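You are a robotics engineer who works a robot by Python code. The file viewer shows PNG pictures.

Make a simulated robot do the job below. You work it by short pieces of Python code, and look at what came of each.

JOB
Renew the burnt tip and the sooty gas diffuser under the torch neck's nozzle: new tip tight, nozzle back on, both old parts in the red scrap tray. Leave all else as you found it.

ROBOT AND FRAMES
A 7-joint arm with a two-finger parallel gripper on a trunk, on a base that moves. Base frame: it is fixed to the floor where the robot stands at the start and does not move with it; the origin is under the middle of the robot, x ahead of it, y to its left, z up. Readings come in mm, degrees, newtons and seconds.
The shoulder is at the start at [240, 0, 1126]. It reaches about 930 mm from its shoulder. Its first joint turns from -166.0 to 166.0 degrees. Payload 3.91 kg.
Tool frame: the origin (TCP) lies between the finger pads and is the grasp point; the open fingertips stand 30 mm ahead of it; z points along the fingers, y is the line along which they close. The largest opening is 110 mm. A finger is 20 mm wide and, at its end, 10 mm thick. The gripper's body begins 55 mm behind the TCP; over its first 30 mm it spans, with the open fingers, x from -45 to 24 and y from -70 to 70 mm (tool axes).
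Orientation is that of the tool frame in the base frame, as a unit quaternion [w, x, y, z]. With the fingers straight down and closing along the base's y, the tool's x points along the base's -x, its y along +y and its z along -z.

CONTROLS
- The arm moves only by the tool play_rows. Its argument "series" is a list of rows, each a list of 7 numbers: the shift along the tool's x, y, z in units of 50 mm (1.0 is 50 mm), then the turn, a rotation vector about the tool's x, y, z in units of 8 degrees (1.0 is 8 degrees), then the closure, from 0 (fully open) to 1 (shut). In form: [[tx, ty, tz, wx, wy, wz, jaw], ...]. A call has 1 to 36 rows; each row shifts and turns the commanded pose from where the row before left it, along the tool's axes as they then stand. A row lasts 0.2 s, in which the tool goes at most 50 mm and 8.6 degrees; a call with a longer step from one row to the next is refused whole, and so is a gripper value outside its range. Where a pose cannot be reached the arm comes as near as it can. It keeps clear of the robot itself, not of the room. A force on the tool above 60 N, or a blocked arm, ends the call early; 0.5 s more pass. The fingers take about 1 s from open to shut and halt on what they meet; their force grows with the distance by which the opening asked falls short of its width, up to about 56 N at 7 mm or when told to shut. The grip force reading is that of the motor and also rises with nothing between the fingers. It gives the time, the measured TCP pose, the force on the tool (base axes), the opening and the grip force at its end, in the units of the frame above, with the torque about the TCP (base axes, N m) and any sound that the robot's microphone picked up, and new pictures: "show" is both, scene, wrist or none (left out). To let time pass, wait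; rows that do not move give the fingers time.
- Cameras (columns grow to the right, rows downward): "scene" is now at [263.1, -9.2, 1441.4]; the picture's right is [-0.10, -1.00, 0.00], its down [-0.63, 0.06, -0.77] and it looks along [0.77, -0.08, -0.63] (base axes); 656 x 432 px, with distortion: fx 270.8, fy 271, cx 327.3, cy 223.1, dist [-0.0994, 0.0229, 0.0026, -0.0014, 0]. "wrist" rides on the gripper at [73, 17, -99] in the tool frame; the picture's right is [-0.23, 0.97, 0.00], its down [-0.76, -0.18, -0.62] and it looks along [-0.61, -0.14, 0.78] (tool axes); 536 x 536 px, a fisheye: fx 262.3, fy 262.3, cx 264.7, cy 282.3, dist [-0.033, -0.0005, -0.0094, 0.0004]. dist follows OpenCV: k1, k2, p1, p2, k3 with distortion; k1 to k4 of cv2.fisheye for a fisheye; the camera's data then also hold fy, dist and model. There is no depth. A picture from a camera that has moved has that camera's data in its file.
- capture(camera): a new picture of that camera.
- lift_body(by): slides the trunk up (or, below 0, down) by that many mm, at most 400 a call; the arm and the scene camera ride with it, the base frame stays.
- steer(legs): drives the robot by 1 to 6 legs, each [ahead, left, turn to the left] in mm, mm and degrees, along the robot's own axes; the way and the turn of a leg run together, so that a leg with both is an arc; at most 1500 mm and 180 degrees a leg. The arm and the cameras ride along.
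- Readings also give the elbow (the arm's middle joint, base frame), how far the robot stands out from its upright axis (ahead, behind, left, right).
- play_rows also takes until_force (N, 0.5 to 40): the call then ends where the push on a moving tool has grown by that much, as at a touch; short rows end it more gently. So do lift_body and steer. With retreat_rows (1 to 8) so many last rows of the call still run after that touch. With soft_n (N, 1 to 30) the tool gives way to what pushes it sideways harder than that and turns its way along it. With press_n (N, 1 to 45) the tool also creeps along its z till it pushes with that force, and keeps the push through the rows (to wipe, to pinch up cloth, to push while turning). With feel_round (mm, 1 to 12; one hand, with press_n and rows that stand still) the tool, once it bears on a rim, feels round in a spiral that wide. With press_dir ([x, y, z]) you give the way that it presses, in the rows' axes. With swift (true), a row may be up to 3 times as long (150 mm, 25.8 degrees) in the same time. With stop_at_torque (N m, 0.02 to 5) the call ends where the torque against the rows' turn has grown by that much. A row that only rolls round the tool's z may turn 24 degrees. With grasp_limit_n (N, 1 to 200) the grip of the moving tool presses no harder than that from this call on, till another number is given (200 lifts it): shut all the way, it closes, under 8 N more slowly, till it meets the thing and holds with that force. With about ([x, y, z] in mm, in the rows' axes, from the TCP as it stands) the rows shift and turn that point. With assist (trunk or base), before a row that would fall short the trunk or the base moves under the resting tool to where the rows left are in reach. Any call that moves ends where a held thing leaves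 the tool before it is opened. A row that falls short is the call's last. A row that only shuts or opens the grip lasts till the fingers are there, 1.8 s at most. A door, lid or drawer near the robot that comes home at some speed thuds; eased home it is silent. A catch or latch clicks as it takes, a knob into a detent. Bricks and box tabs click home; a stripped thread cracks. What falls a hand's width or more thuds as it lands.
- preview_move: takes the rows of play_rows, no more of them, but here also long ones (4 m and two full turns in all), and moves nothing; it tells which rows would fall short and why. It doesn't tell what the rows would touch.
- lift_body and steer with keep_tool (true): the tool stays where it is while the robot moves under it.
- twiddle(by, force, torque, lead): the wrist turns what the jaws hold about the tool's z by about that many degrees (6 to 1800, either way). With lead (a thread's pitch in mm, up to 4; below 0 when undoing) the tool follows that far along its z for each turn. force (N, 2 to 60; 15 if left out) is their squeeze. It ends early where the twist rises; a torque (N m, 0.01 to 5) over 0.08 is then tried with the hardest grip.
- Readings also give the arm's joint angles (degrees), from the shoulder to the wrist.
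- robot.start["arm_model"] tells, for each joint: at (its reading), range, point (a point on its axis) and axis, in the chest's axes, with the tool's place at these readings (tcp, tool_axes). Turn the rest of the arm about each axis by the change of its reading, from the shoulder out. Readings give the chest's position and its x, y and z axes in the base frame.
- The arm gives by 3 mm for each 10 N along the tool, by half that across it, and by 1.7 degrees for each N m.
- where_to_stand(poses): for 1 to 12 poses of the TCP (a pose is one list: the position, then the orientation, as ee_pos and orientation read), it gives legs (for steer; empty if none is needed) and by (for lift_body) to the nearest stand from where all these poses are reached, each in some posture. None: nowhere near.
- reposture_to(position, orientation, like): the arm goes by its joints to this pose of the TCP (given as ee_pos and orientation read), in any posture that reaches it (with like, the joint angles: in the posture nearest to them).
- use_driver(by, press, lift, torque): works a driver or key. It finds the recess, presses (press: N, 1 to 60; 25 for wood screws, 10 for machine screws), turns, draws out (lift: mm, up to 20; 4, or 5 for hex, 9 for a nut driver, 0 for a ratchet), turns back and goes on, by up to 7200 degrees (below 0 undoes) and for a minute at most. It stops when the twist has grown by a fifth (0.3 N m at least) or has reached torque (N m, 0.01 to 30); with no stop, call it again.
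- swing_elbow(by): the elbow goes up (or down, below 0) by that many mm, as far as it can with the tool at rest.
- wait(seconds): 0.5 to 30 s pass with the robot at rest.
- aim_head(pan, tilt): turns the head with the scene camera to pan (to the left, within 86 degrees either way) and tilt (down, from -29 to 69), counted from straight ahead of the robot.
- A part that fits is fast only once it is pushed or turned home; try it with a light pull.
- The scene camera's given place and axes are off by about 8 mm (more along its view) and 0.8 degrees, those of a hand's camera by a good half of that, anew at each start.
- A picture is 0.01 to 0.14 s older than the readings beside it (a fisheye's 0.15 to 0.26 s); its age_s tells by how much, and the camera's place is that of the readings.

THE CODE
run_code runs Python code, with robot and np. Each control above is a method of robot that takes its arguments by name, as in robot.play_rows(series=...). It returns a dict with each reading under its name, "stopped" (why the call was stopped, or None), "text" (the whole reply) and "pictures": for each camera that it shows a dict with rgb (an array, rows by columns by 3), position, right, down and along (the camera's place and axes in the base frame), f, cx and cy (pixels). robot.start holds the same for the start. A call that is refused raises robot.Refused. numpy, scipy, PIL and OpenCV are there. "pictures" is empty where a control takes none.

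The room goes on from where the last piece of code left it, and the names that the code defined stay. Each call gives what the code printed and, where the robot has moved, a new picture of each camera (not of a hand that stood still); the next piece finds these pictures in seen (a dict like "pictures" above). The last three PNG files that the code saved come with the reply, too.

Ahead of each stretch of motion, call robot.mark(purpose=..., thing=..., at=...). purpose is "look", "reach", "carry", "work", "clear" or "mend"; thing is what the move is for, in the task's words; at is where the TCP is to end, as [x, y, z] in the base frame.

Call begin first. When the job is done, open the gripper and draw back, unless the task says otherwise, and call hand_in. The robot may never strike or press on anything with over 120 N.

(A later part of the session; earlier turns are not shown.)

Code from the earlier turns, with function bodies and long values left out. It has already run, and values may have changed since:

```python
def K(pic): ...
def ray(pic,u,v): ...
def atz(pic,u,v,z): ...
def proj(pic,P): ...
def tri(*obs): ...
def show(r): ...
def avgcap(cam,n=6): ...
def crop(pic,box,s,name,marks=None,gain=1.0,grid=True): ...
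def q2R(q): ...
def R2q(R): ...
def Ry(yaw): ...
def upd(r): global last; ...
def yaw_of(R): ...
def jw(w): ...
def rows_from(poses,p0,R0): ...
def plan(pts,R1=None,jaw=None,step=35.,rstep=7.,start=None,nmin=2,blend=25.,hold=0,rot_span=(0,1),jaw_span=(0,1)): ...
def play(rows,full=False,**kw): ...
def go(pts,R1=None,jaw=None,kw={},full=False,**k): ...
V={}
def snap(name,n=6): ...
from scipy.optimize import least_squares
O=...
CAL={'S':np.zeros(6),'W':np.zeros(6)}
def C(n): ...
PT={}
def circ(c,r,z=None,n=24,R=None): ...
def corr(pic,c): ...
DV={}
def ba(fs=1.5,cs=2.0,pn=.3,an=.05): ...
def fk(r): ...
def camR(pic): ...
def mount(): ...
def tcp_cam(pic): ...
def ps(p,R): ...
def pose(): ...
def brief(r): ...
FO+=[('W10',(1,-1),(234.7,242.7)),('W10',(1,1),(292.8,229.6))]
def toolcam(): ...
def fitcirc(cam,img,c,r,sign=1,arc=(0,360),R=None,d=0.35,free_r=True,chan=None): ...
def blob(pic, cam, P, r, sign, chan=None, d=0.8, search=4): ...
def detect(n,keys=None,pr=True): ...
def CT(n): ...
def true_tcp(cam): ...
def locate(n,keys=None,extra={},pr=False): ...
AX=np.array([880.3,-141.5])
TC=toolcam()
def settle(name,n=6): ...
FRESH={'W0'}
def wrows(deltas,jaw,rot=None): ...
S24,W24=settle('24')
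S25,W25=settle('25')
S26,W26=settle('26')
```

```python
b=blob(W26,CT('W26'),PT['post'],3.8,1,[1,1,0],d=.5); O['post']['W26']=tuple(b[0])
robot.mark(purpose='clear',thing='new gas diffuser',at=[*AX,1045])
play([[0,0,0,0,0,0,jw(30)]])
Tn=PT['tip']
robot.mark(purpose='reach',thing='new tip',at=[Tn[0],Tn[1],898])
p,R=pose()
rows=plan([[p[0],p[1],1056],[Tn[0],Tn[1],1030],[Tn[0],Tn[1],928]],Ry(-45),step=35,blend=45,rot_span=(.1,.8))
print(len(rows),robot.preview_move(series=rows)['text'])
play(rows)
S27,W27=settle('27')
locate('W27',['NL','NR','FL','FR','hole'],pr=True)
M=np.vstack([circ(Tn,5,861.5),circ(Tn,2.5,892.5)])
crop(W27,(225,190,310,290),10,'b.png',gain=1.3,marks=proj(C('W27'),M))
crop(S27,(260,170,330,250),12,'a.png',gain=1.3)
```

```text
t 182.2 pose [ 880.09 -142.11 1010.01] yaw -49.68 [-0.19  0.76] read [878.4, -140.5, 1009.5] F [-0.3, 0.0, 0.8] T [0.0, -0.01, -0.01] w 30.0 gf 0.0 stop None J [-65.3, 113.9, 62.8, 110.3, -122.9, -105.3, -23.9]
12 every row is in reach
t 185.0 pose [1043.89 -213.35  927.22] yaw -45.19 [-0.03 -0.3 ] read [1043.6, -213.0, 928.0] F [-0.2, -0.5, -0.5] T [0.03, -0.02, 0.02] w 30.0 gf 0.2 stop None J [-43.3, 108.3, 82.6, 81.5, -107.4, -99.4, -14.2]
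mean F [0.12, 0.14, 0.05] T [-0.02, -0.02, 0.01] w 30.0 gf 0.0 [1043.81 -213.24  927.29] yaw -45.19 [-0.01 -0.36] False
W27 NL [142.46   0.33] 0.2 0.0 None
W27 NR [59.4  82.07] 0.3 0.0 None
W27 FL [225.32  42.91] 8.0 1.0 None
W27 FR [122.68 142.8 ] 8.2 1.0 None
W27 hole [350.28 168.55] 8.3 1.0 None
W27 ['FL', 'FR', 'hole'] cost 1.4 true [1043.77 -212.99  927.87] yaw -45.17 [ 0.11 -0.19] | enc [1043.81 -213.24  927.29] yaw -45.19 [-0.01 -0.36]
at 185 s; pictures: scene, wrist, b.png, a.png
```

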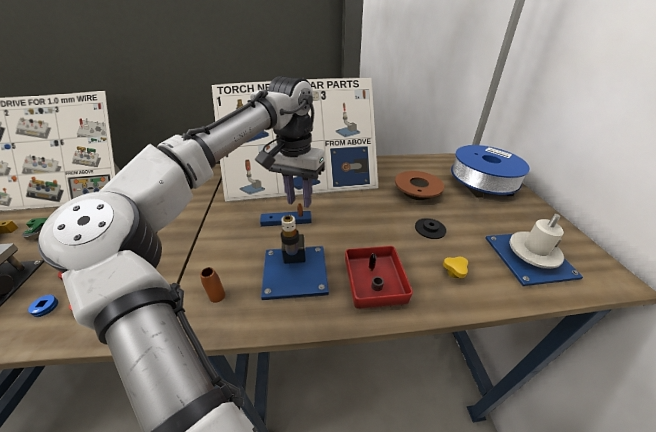

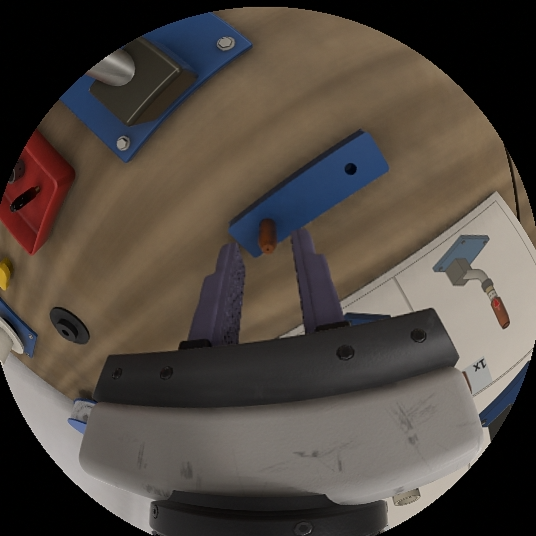

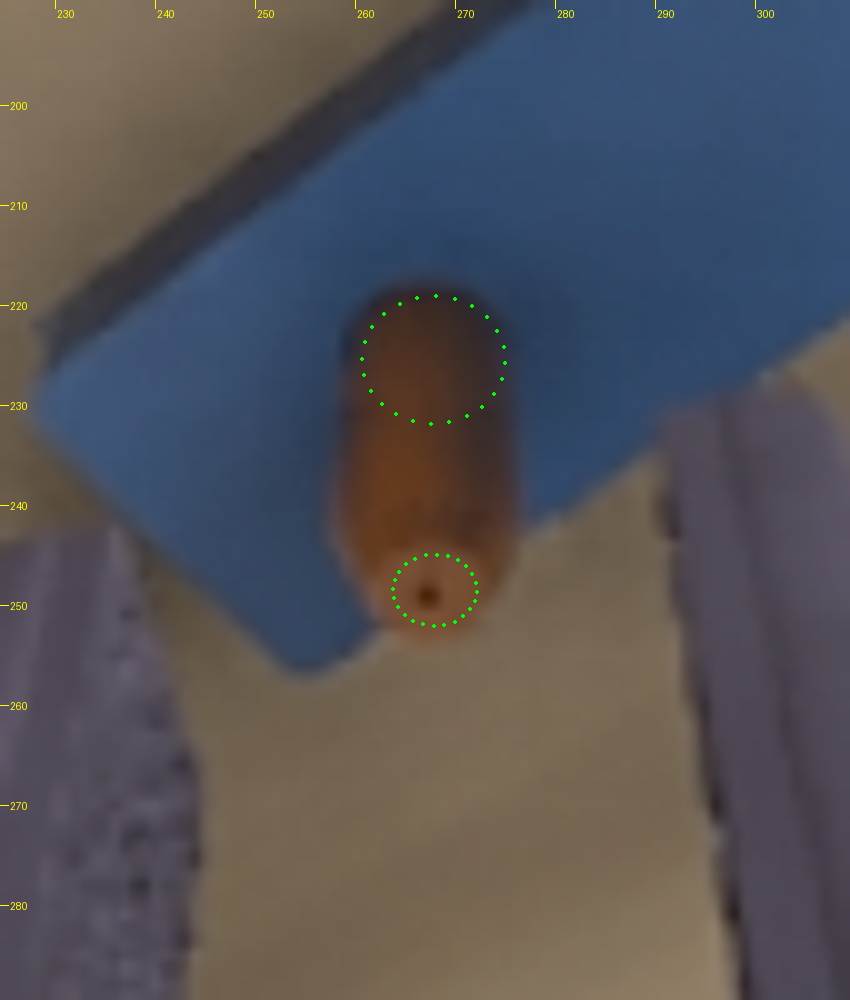

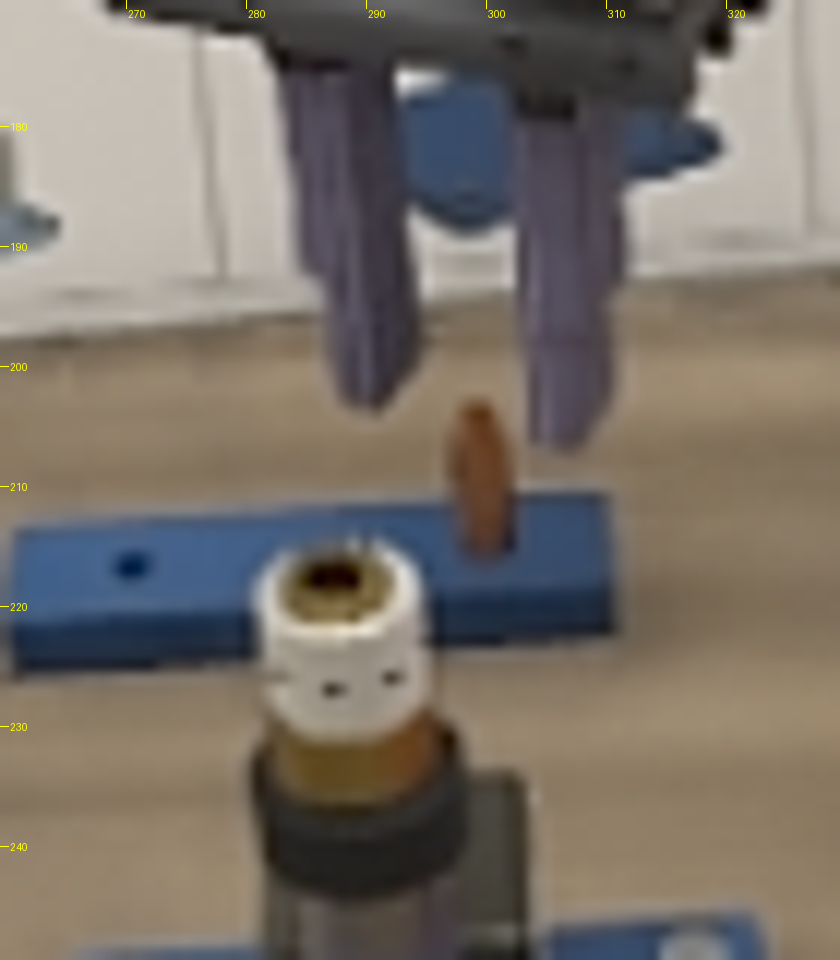

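```python
O['tip']['W27']=(267.3,249.1)
FRESH|={'W6','W17','W3'}
def ba(fs=.5,cs=.5):
    names=[n for n in O if len(O[n])>1]
    views=sorted({v for n in names for v in O[n]}|{f[0] for f in FO})
    P0=[PT[n] if n in PT else tri(*[(C(v),*px) for v,px in O[n].items()])[0] for n in names]
    x0=np.r_[CAL['S'],CAL['W'],9.4,30,np.ravel(P0),np.ravel([DV.get(v,np.zeros(6)) for v in views])]
    nP=20+3*len(names)
    def res(x,det=False):
        c={'S':x[:9],'W':x[9:18]}; out=[];lab=[]
        dv={v:x[nP+6*i:nP+6*i+6] for i,v in enumerate(views)}
        pics={v:corr(V[v],c[v[0]]+np.r_[dv[v],0,0,0]) for v in views}
        X=x[20:nP].reshape(-1,3)
        for v in views:
            ii=[i for i,n in enumerate(names) if v in O[n]]
            if ii:
                e=(proj(pics[v],X[ii])-np.array([O[names[i]][v] for i in ii]))/.3
                out+=list(e); lab+=[(names[i],v) for i in ii]
        for v,(sx,sy),px in FO:
            p,R=V[v]['tcp']
            if v[0]=='W': cam=corr(V[v],c['W'])
            else: cam=pics[v]
            out.append((proj(cam,p+R.apply([sx*x[18],sy*V[v]['w']/2,x[19]]))[0]-px)/1.0); lab.append(('fing',v,sx,sy))
        if det: return out,lab,dv
        pr=[x[:9]/[8,8,12,.8,.8,.8,fs,cs,cs],x[9:18]/[4.5,4.5,6,.45,.45,.45,fs,cs,cs],[(x[18]-9.5)/1.,(x[19]-30)/.7]]
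        for v in views:
            pn,an=(.4,.12) if (v in FRESH or v[0]=='S') else (1.3,.3)
            pr.append(dv[v]/(np.array([pn,pn,pn,an,an,an])*(4 if v[1:]=='0' else 1)))
        return np.concatenate(out+pr)
    s=least_squares(res,x0,loss='soft_l1',f_scale=2.0,max_nfev=12); x=s.x
    sd=np.sqrt(np.diag(np.linalg.inv(s.jac.T@s.jac)))
    CAL['S'],CAL['W']=x[:9],x[9:18]
    print('S',x[:9]);print('W',x[9:18],sd[9:18]);print('fing',x[18:20],'cost',s.cost)
    for i,n in enumerate(names): PT[n]=x[20+3*i:23+3*i]; print(n,PT[n],sd[20+3*i:23+3*i])
    o,l,dv=res(x,True); DV.update(dv)
    print([(a,b.round(1).tolist()) for a,b in zip(l,o) if np.abs(b).max()>2])
print('axis px',proj(TC,[[0,0,z] for z in (-23,0,30,45)]))
ba(); TC=toolcam()
print('axis px',proj(TC,[[0,0,z] for z in (-23,0,30,45)]))
for n in ['W17','W26','W27']: print(n,ps(*true_tcp(CT(n))),'| enc',ps(*V[n]['tcp']))
p,R=true_tcp(CT('W27')); print('tip in tool',R.inv().apply(PT['tip']-p))
```

```text
axis px [[267.1  317.31]
 [266.95 283.01]
 [266.78 250.58]
 [266.71 238.12]]
S [-1.7  -8.36 24.75  0.31  0.44  0.57  0.22  0.   -0.12]
W [-0.57 -2.84 -2.23  0.07 -0.07  0.01 -0.18  0.54  0.21] [0.34 0.6  1.07 0.13 0.14 0.12 0.26 0.46 0.43]
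fing [ 9.39 29.99] cost 54.24953206400801
NL [864.62 -86.53 858.9 ] [0.39 0.46 1.1 ]
NR [ 833.41 -176.89  858.94] [0.43 0.53 1.15]
FL [ 955.03 -117.63  858.64] [0.38 0.46 1.11]
FR [ 923.86 -208.2   858.46] [0.44 0.53 1.15]
noz [ 880.5  -142.54 1026.79] [0.34 0.37 0.96]
dif [988.62 -23.3  863.88] [0.48 0.49 1.15]
tip [1045.05 -215.29  892.61] [0.63 0.75 1.4 ]
hole [1067.56 -148.96  861.74] [0.64 0.6  1.32]
cardBL [1205.91  -58.15  846.93] [3.58 0.94 3.42]
ball [ 880.32 -142.35 1025.01] [0.36 0.44 1.04]
post [ 879.75 -141.53  994.48] [1.67 3.2  5.44]
nozB [899.8   -0.8  912.57] [0.45 0.53 1.18]
[]
axis px [[267.39 316.79]
 [267.12 282.41]
 [266.84 249.97]
 [266.73 237.53]]
W17 [ 879.6  -141.58 1008.71] yaw -50.24 [ 0.06 -0.07] | enc [ 879.29 -141.24 1008.69] yaw -50.20 [-0.02 -0.  ]
W26 [ 879.65 -142.11 1009.9 ] yaw -49.69 [-0.28  0.73] | enc [ 880.09 -142.11 1010.01] yaw -49.68 [-0.19  0.76]
W27 [1043.53 -213.16  927.72] yaw -45.15 [-0.08 -0.35] | enc [1043.81 -213.24  927.29] yaw -45.19 [-0.01 -0.36]
tip in tool [-2.46 -0.24 35.12]
at 185 s; pictures: none, as the robot has not moved
```

```python
PT['post']=np.array([880.05,-141.9,993.8]); AX=PT['post'][:2].copy()
tgt=[1045.2,-215.3,898]
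robot.mark(purpose='reach',thing='new tip',at=tgt)
go([tgt],Ry(-45),jaw=jw(20),step=10)
S28,W28=settle('28')
p,R=locate('W28',['FL','FR','hole'])
print('tip in tool',R.inv().apply(PT['tip']-p))
crop(W28,(235,215,300,295),12,'b.png',gain=1.3,marks=proj(TC,[[0,0,p[2]-PT['tip'][2]]]))
```

```text
t 186.5 pose [1045.92 -214.33  899.55] yaw -44.74 [ 0.05 -0.01] read [1046.2, -214.5, 899.3] F [0.1, -0.3, -0.3] T [0.0, 0.01, 0.01] w 21.1 gf 0.0 stop None J [-43.3, 105.9, 84.0, 83.2, -105.2, -97.6, -15.5]
mean F [0.19, -0.23, -0.27] T [-0.02, 0.01, -0.03] w 21.1 gf 0.0 [1045.82 -214.63  899.91] yaw -44.76 [ 0.07 -0.05] False
W28 ['FL', 'FR', 'hole'] cost 0.9 true [1044.97 -215.64  900.15] yaw -44.75 [-0.03 -0.12] | enc [1045.82 -214.63  899.91] yaw -44.76 [ 0.07 -0.05]
tip in tool [0.19 0.32 7.54]
at 187 s; pictures: scene, wrist, b.png
```

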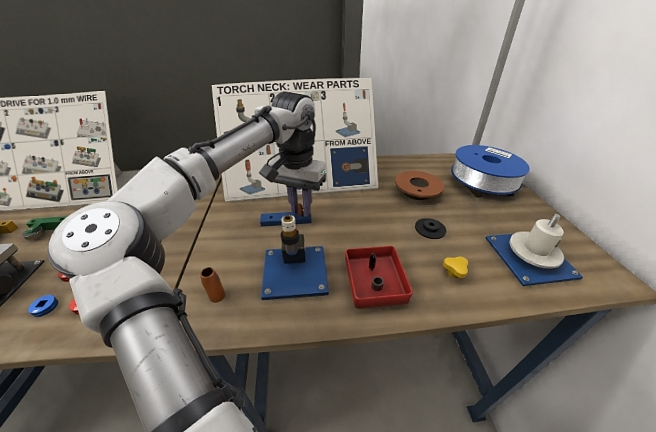

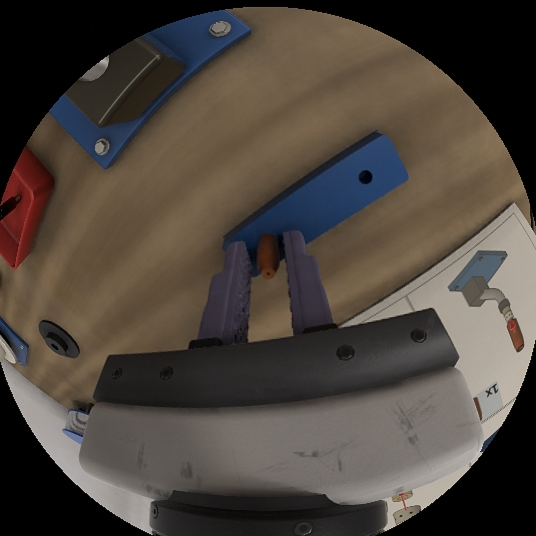

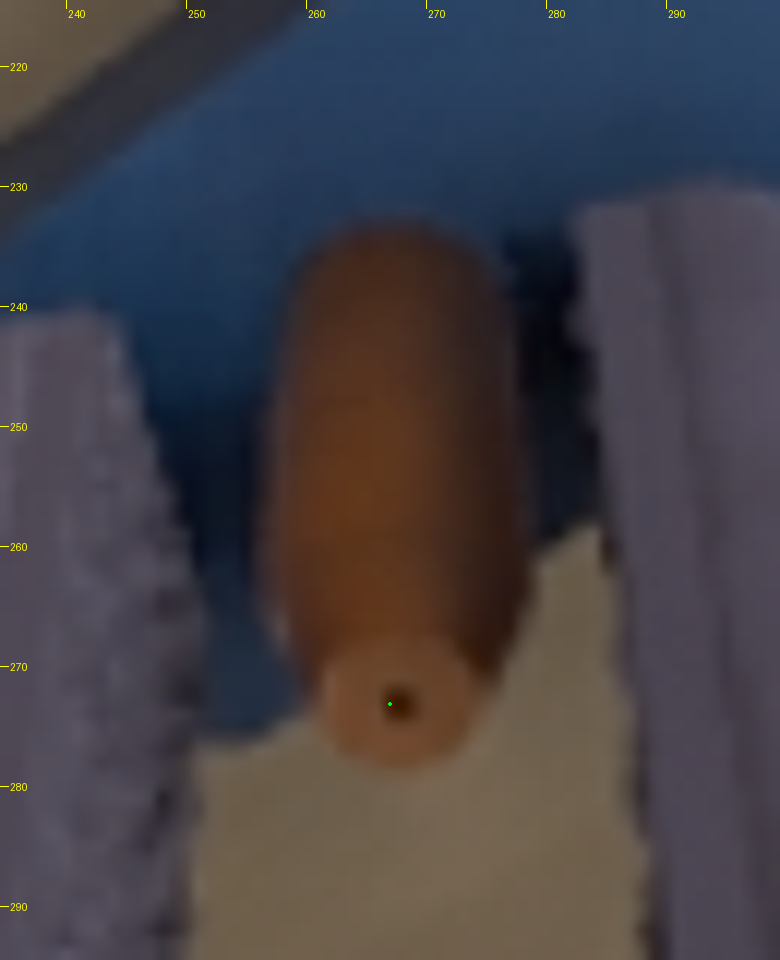

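```python
O['tip']['W28']=(267.8,273.1)
robot.mark(purpose='reach',thing='new tip',at=[1045.5,-215,900])
play([[0,0,0,0,0,0,1]],grasp_limit_n=40)
S29,W29=snap('29')
robot.mark(purpose='carry',thing='new tip',at=[*AX,1048])
r=play([[0,0,-5/50,0,0,0,1]]*4,until_force=10)
if r['stopped'] is None:
    p,R=pose()
    rows=plan([[p[0],p[1],1066],[*AX,1074],[*AX,1050]],Ry(-42),step=35,blend=60)
    print(len(rows),robot.preview_move(series=rows)['text'])
    play(rows,full=True)
S30,W30=settle('30')
p,R=locate('W30',['NL','NR','FL','hole','nozB'])
print('post in tool',R.inv().apply(PT['post']-p))
crop(W29,(235,215,300,295),8,'c.png',gain=1.3)
crop(W30,(230,190,305,290),11,'b.png',gain=1.3,marks=proj(CT('W30'),np.vstack([circ(PT['post'],4),circ(PT['post'],7.5)])))
crop(S30,(260,170,320,245),14,'a.png',gain=1.3)
```

```text
t 188.6 pose [1045.86 -214.5   900.11] yaw -44.76 [ 0.09 -0.04] read [1046.1, -214.7, 899.8] F [-0.5, 0.0, 0.1] T [0.01, 0.0, 0.0] w 10.4 gf 32.7 stop None J [-43.3, 106.0, 83.9, 83.2, -105.2, -97.6, -15.5]
t 189.9 pose [1046.27 -215.48  918.46] yaw -44.74 [ 0.09 -0.09] read [1045.4, -214.8, 917.6] F [-0.2, -0.1, -0.3] T [-0.03, 0.01, 0.02] w 10.4 gf 32.6 stop None J [-42.9, 107.8, 83.4, 81.7, -106.8, -98.7, -14.8]
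12 every row is in reach
clock: 192.7
ee_pos: [881.0, -141.0, 1049.4]
orientation: [-0.001, 0.36, 0.933, 0.001]
wrist_force: [0.5, -0.2, -0.3]
torque: [-0.03, -0.02, 0.05]
grip_width: 9.9
gripper_force: 32.3
joint angles: [-65.1, 117.8, 60.7, 104.9, -126.1, -107.6, -29.1]
elbow: [747.2, 168.5, 1128.9]
joints allow a turn about the tool's z of: [200.0, -20.0]
trunk travel left (down, up): [-460.0, 222.0]
robot x, y, heading: [281.7, 38.7, -18.4]
stands out: [676.0, 340.0, 341.0, 340.0]
chest position: [416.1, -4.9, 944.1]
chest axes: [[0.949, -0.3153, -0.0002], [0.3153, 0.949, -0.0001], [0.0003, 0.0001, 1.0]]
head pan, tilt: [-5.6, 39.4]
t 192.7 pose [ 881.8  -142.11 1050.39] yaw -42.14 [-0.09  0.13] read [881.0, -141.0, 1049.4] F [0.5, -0.2, -0.3] T [-0.03, -0.02, 0.05] w 9.9 gf 32.3 stop None J [-65.1, 117.8, 60.7, 104.9, -126.1, -107.6, -29.1]
mean F [-0.32, -0.18, -0.51] T [0.0, -0.03, 0.02] w 10.5 gf 33.3 [ 881.39 -142.32 1050.74] yaw -42.18 [-0.01  0.14] False
W30 ['NL', 'NR', 'FL', 'hole', 'nozB'] cost 0.7 true [ 881.67 -142.45 1050.28] yaw -42.20 [-0.03  0.15] | enc [ 881.39 -142.32 1050.74] yaw -42.18 [-0.01  0.14]
post in tool [ 1.44 -0.77 56.48]
at 193 s; pictures: scene, wrist, c.png, b.png, a.png
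```

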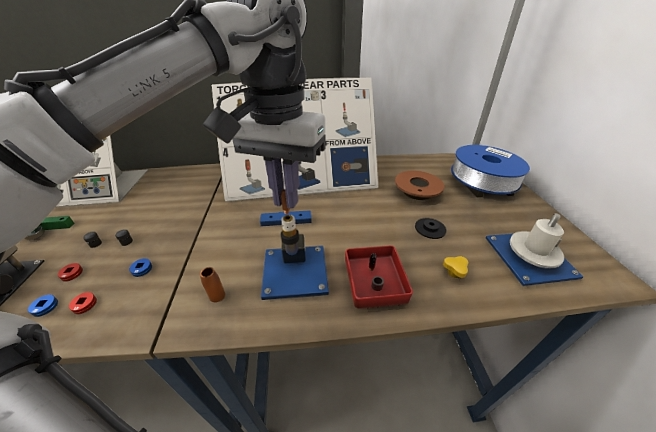

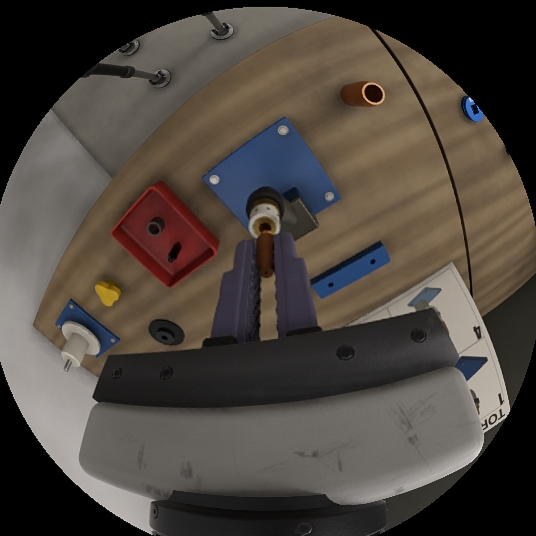

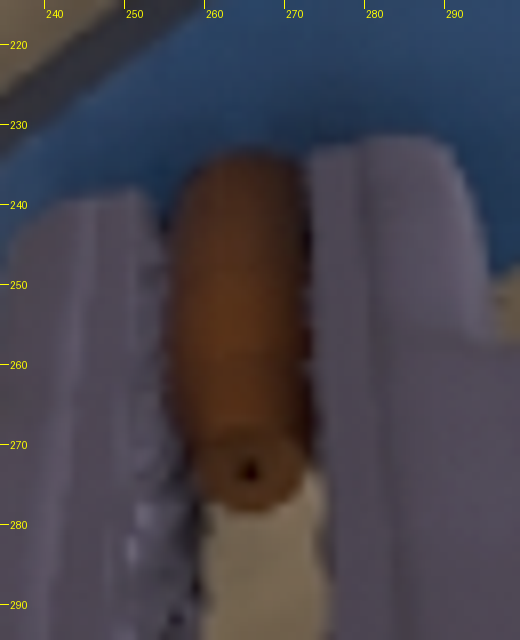

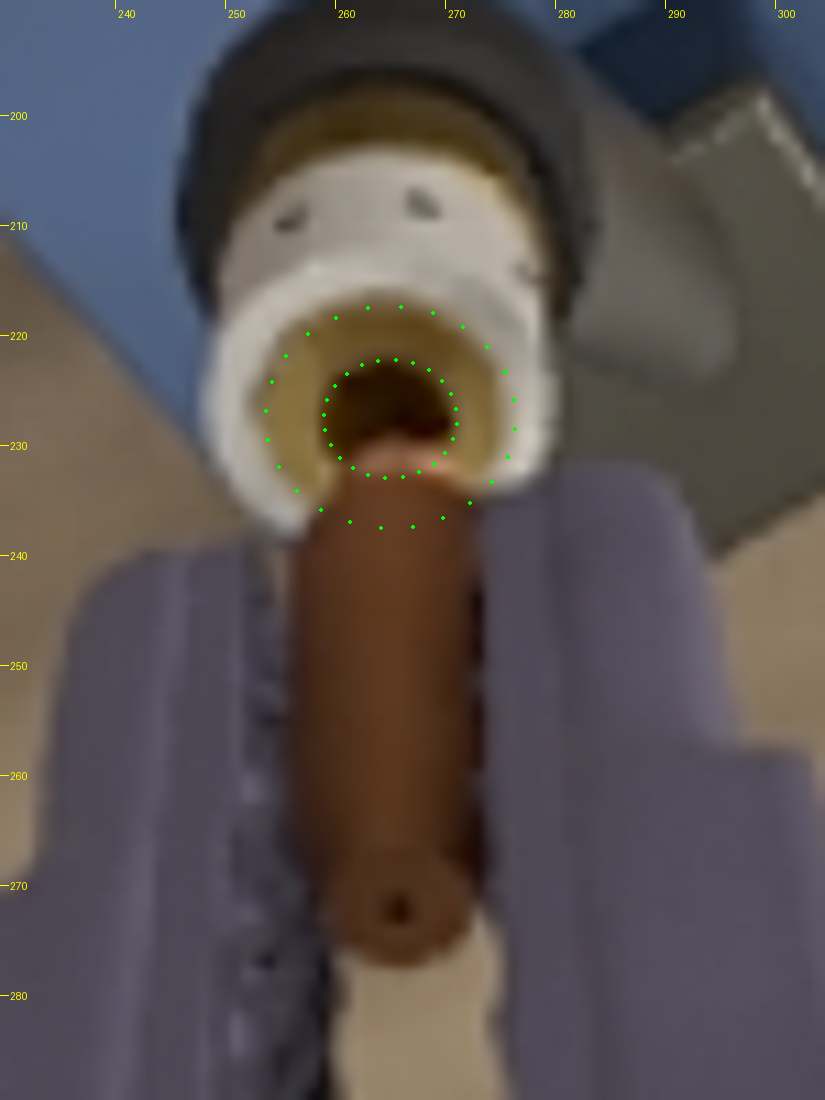

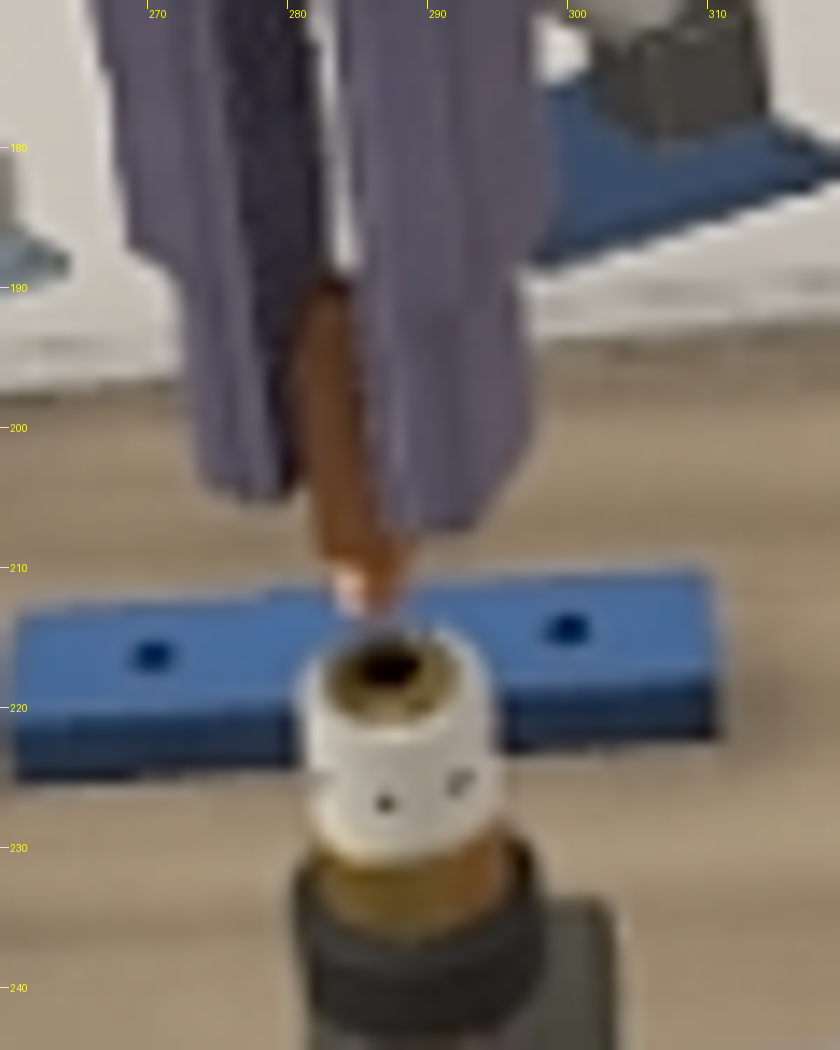

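```python
robot.mark(purpose='carry',thing='new tip',at=[*AX,1037])
rows=[[1.1/50,-.35/50,2/50,0,0,0,1]]+[[0,0,2/50,0,0,0,1]]*10
play(rows,until_force=3,full=True)
S31,W31=settle('31')
p,R=locate('W31',['NL','NR','FL','hole','nozB'])
print('post in tool',R.inv().apply(PT['post']-p))
crop(W31,(230,190,305,290),11,'b.png',gain=1.3)
crop(S31,(260,170,320,245),14,'a.png',gain=1.3)
```

```text
clock: 195.0
ee_pos: [879.6, -142.4, 1041.6]
orientation: [-0.001, 0.36, 0.933, 0.002]
wrist_force: [0.4, -0.8, 0.5]
torque: [-0.02, 0.0, 0.01]
grip_width: 10.5
gripper_force: 33.5
joint angles: [-65.3, 117.0, 60.9, 106.5, -125.6, -106.9, -29.8]
elbow: [745.4, 172.8, 1122.6]
joints allow a turn about the tool's z of: [200.0, -20.0]
trunk travel left (down, up): [-460.0, 223.0]
robot x, y, heading: [281.6, 38.7, -18.4]
stands out: [674.0, 340.0, 344.0, 340.0]
chest position: [415.9, -4.9, 944.2]
chest axes: [[0.949, -0.3153, 0.0], [0.3153, 0.949, 0.0], [0.0, 0.0, 1.0]]
head pan, tilt: [-5.6, 39.4]
stopped in row 7: the force on the tool changed by as much as was asked; the commanded pose now lies on the row's line, as far along as the tool got
t 195.0 pose [ 880.2  -142.05 1040.91] yaw -42.27 [-0.07  0.22] read [879.6, -142.4, 1041.6] F [0.4, -0.8, 0.5] T [-0.02, 0.0, 0.01] w 10.5 gf 33.5 stop stopped in row 7: the force on the tool changed by as much as was asked; the commanded pose now lies on the row's line, as far along as the tool got J [-65.3, 117.0, 60.9, 106.5, -125.6, -106.9, -29.8]
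mean F [0.16, 0.31, -0.22] T [0.0, -0.04, 0.01] w 10.5 gf 33.2 [ 880.1  -142.15 1041.01] yaw -42.28 [-0.06  0.23] False
W31 ['NL', 'NR', 'FL', 'hole', 'nozB'] cost 0.5 true [ 879.75 -142.34 1041.07] yaw -42.25 [-0.02  0.18] | enc [ 880.1  -142.15 1041.01] yaw -42.28 [-0.06  0.23]
post in tool [-0.04  0.43 47.27]
at 196 s; pictures: scene, wrist, b.png, a.png
```

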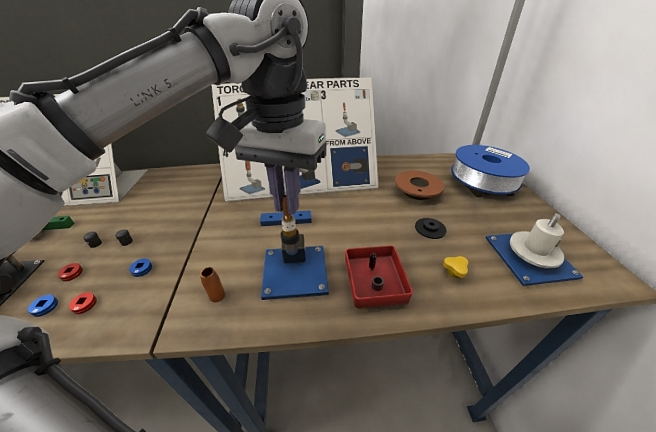

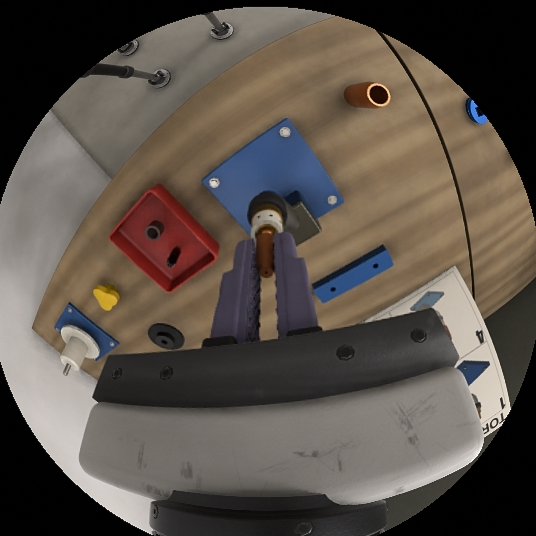

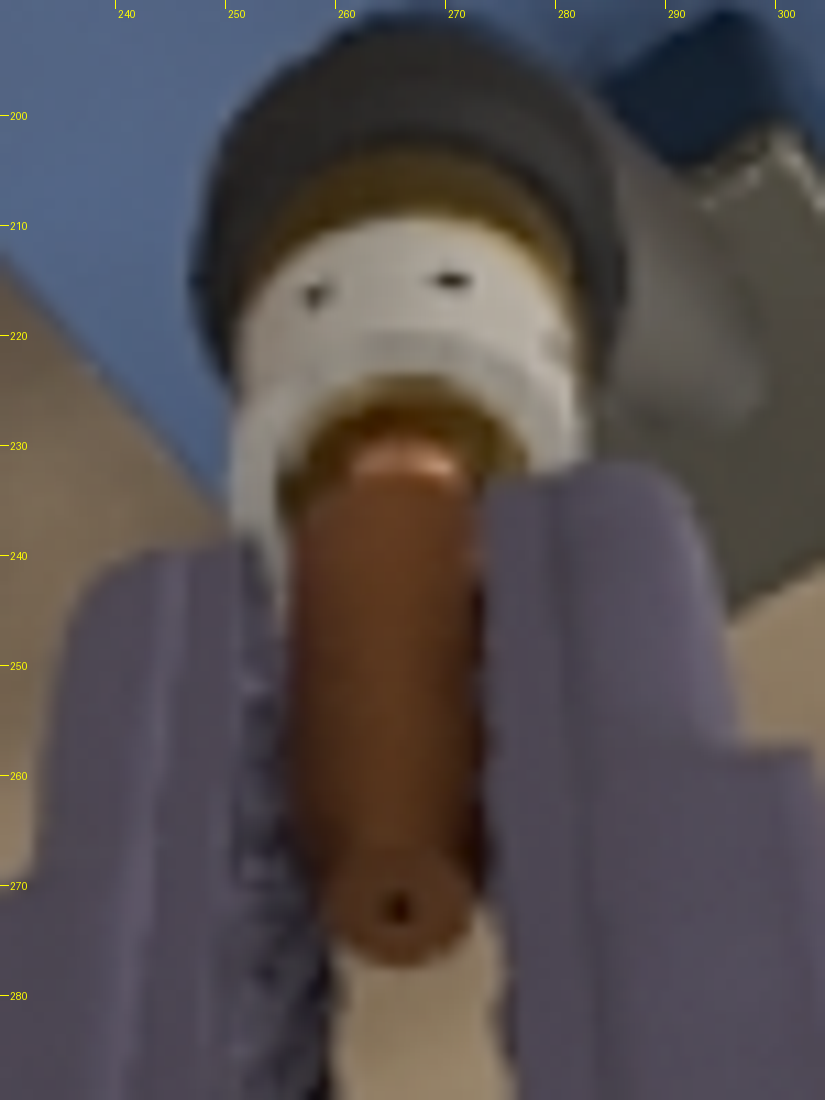

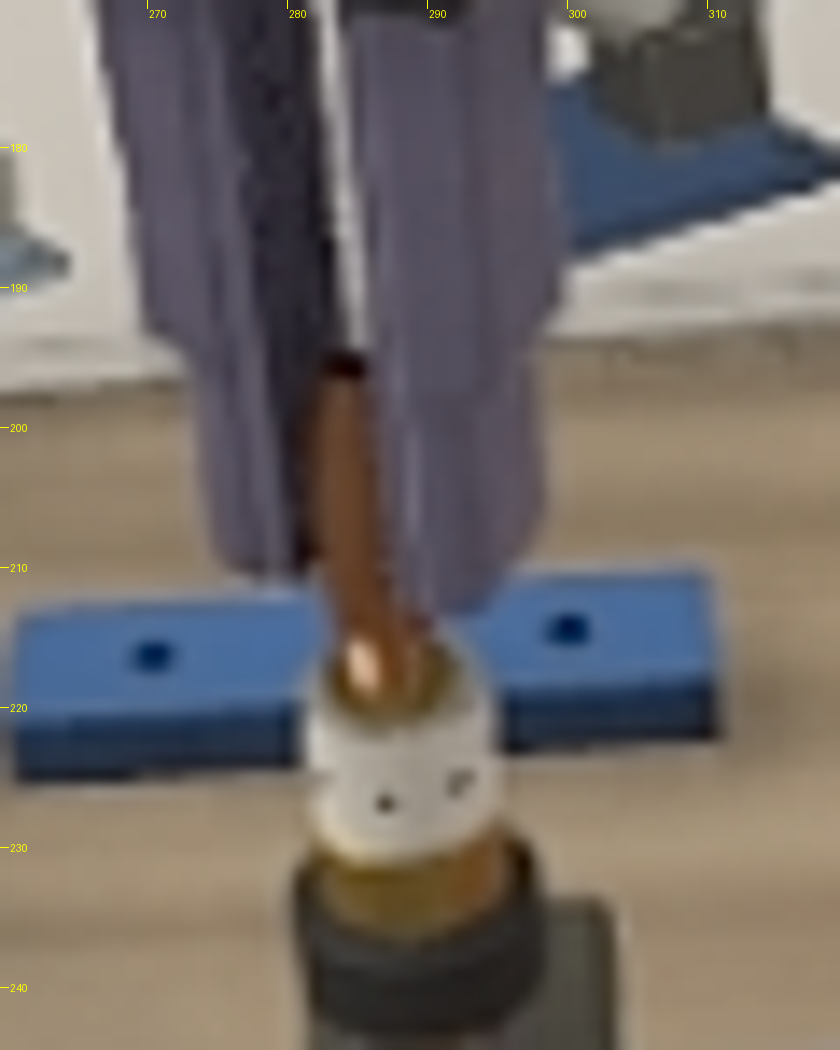

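```python
robot.mark(purpose='work',thing='new tip',at=[*AX,1037])
play([[-.3/50,.8/50,0,0,0,0,1]])
play([[0,0,0,0,0,0,1]]*6,press_n=6,feel_round=2,full=True)
S32,W32=settle('32')
p,R=locate('W32',['NL','NR','FL','hole','nozB'])
print('post in tool',R.inv().apply(PT['post']-p))
crop(W32,(230,190,305,290),11,'b.png',gain=1.3)
crop(S32,(260,170,320,245),14,'a.png',gain=1.3)
```

```text
t 195.8 pose [ 880.09 -142.15 1041.01] yaw -42.28 [-0.06  0.23] read [879.5, -142.5, 1041.7] F [0.5, 0.2, 0.0] T [0.0, -0.03, 0.03] w 10.5 gf 33.9 stop None J [-65.3, 117.0, 60.9, 106.5, -125.6, -106.9, -29.8]
clock: 200.7
ee_pos: [880.3, -141.6, 1036.5]
orientation: [-0.004, 0.359, 0.933, 0.001]
wrist_force: [-2.7, 1.5, 2.2]
mean force: [1.2, -0.36, 4.55]
torque: [0.0, -0.01, -0.01]
grip_width: 10.5
gripper_force: 33.5
joint angles: [-64.9, 116.3, 61.3, 106.5, -125.1, -107.1, -30.2]
elbow: [752.3, 168.0, 1119.3]
joints allow a turn about the tool's z of: [200.0, -30.0]
the tool went since the first touch: [0.2, -0.1, 0.0]
trunk travel left (down, up): [-460.0, 223.0]
robot x, y, heading: [281.7, 38.7, -18.4]
stands out: [676.0, 340.0, 344.0, 340.0]
chest position: [415.7, -4.8, 944.2]
chest axes: [[0.949, -0.3152, 0.0005], [0.3152, 0.949, 0.0], [-0.0005, 0.0002, 1.0]]
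head pan, tilt: [-5.6, 39.4]
stopped in row 6: it sank and bears again, or is held from two sides; the commanded pose is now the measured one
t 200.7 pose [ 880.44 -141.63 1036.58] yaw -42.03 [-0.42  0.19] read [880.3, -141.6, 1036.5] F [-2.7, 1.5, 2.2] T [0.0, -0.01, -0.01] w 10.5 gf 33.5 stop stopped in row 6: it sank and bears again, or is held from two sides; the commanded pose is now the measured one J [-64.9, 116.3, 61.3, 106.5, -125.1, -107.1, -30.2]
mean F [-2.94, 2.13, 2.36] T [0.03, 0.04, 0.02] w 10.5 gf 33.5 [ 880.45 -141.63 1036.59] yaw -42.03 [-0.42  0.19] False
W32 ['NL', 'NR', 'FL', 'hole', 'nozB'] cost 0.8 true [ 881.02 -142.36 1037.19] yaw -42.08 [-0.3   0.09] | enc [ 880.45 -141.63 1036.59] yaw -42.03 [-0.42  0.19]
post in tool [ 0.82 -0.21 43.39]
at 201 s; pictures: scene, wrist, b.png, a.png
```

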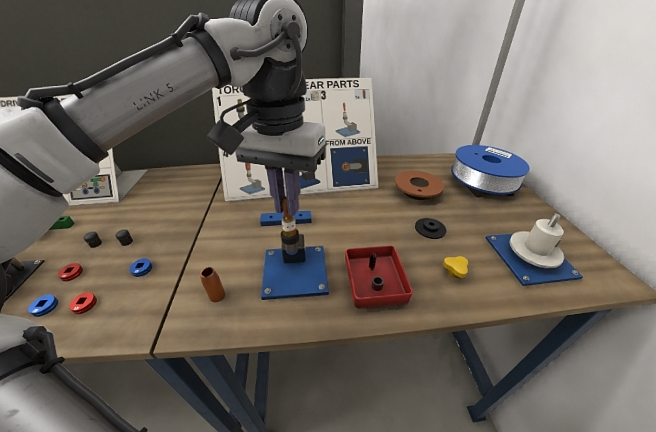

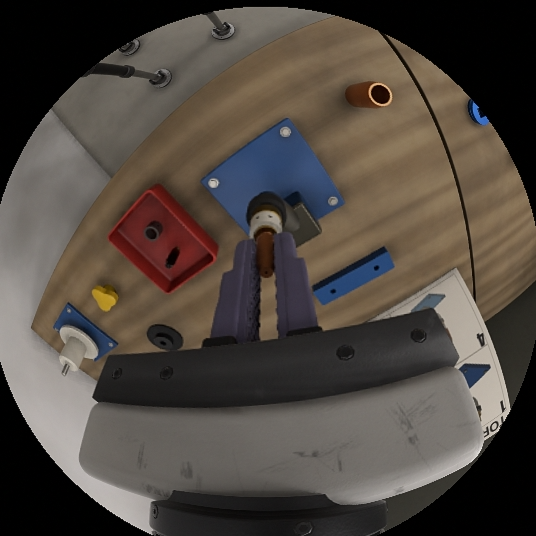

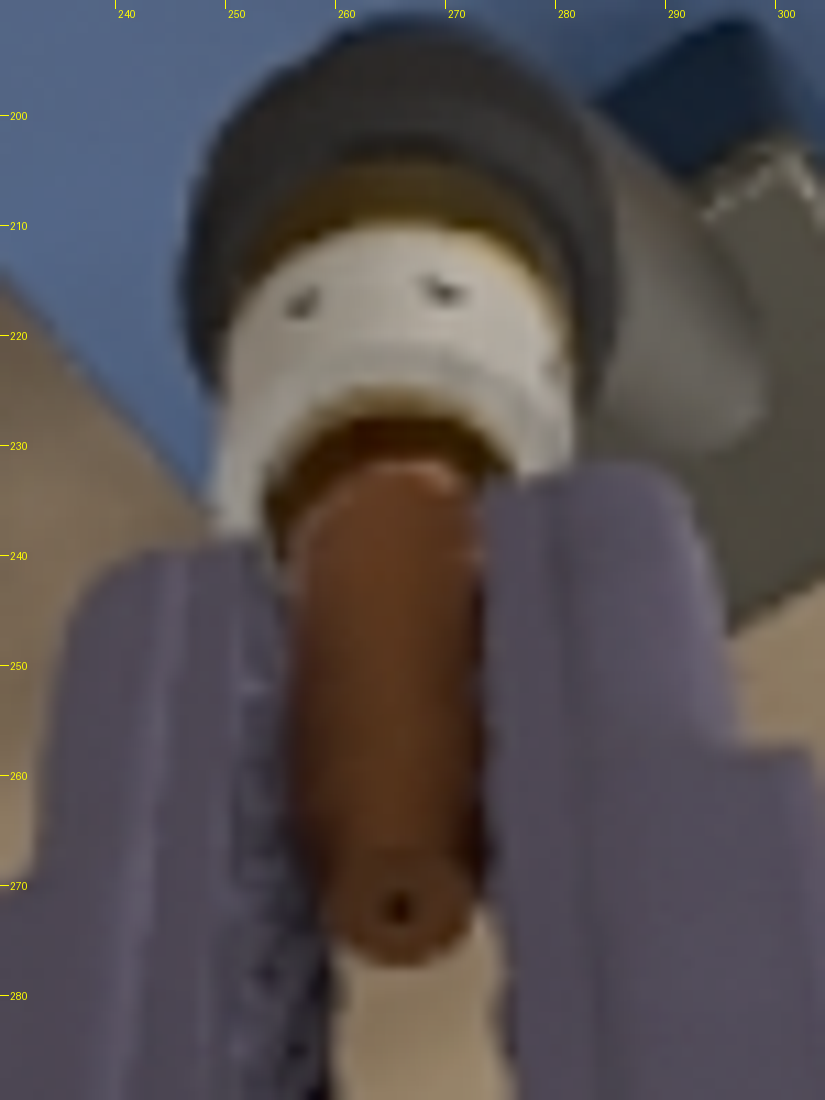

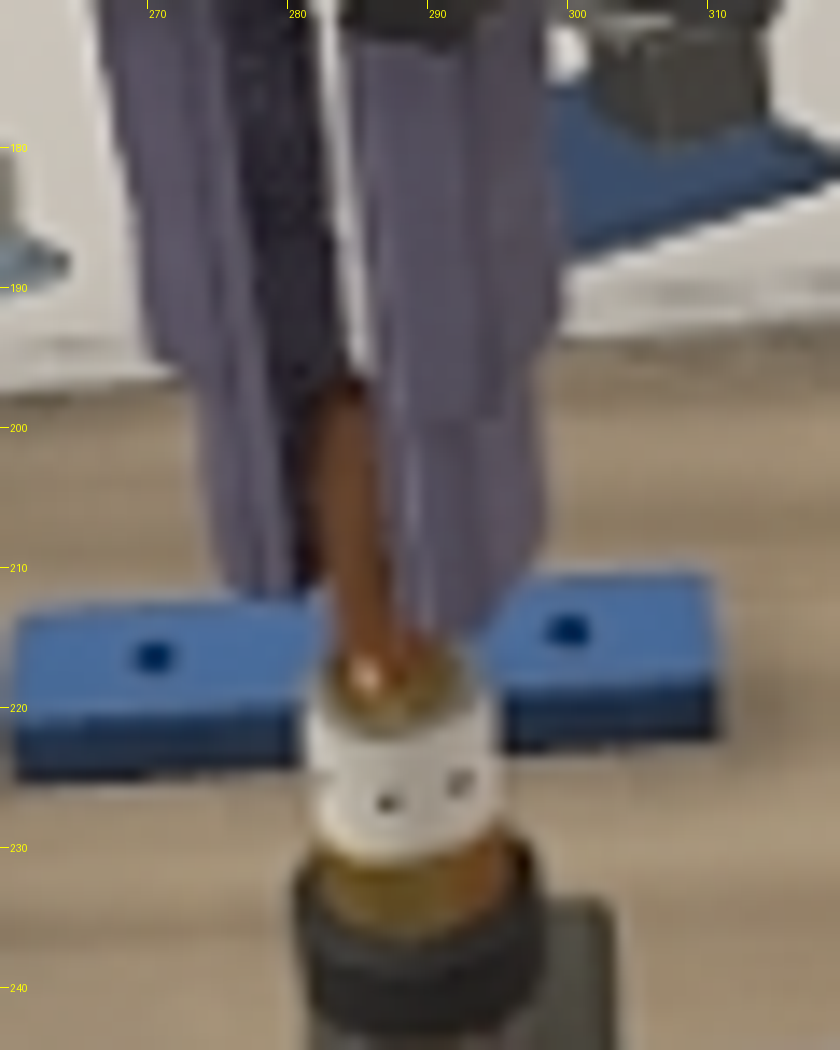

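```python
robot.mark(purpose='work',thing='new tip',at=[*AX,1036])
p,R=pose()
rv=np.degrees((R.inv()*Ry(yaw_of(R))).as_rotvec())/8
rows=[[0,0,0,float(rv[0]),float(rv[1]),1.0,1]]+[[0,0,0,0,0,1.5,1]]*9
play(rows,press_n=4,stop_at_torque=0.15,full=True)
S33,W33=settle('33')
p,R=locate('W33',['NL','NR','FL','FR','hole','nozB'])
print('post in tool',R.inv().apply(PT['post']-p))
crop(W33,(230,190,305,290),11,'b.png',gain=1.3)
crop(S33,(260,170,320,245),14,'a.png',gain=1.3)
```

```text
clock: 203.7
ee_pos: [876.9, -141.4, 1036.6]
orientation: [-0.001, 0.982, 0.19, -0.002]
wrist_force: [-11.9, 3.6, 3.2]
torque: [0.08, 0.23, 0.02]
grip_width: 10.5
gripper_force: 33.2
joint angles: [-58.6, 106.4, 54.9, 107.1, -119.1, -116.7, 79.0]
elbow: [787.0, 160.8, 1066.5]
joints allow a turn about the tool's z of: [90.0, -70.0]
trunk travel left (down, up): [-460.0, 223.0]
robot x, y, heading: [281.6, 38.7, -18.4]
stands out: [714.0, 340.0, 345.0, 340.0]
chest position: [415.8, -5.3, 944.7]
chest axes: [[0.949, -0.3153, 0.0012], [0.3153, 0.949, 0.0], [-0.0011, 0.0004, 1.0]]
head pan, tilt: [-5.6, 39.4]
t 203.7 pose [ 879.32 -142.04 1036.6 ] yaw -158.00 [-0.12  0.25] read [876.9, -141.4, 1036.6] F [-11.9, 3.6, 3.2] T [0.08, 0.23, 0.02] w 10.5 gf 33.2 stop None J [-58.6, 106.4, 54.9, 107.1, -119.1, -116.7, 79.0]
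mean F [-11.83, 3.38, 3.7] T [0.11, 0.31, 0.0] w 10.5 gf 32.6 [ 879.25 -142.11 1036.58] yaw -158.02 [-0.1   0.25] False
W33 ['NL', 'NR', 'FL', 'FR', 'hole', 'nozB'] cost 1.3 true [ 879.4  -142.69 1037.06] yaw -158.13 [-0.13  0.07] | enc [ 879.25 -142.11 1036.58] yaw -158.02 [-0.1   0.25]
post in tool [ 0.98 -0.41 43.26]
at 204 s; pictures: scene, wrist, b.png, a.png
```

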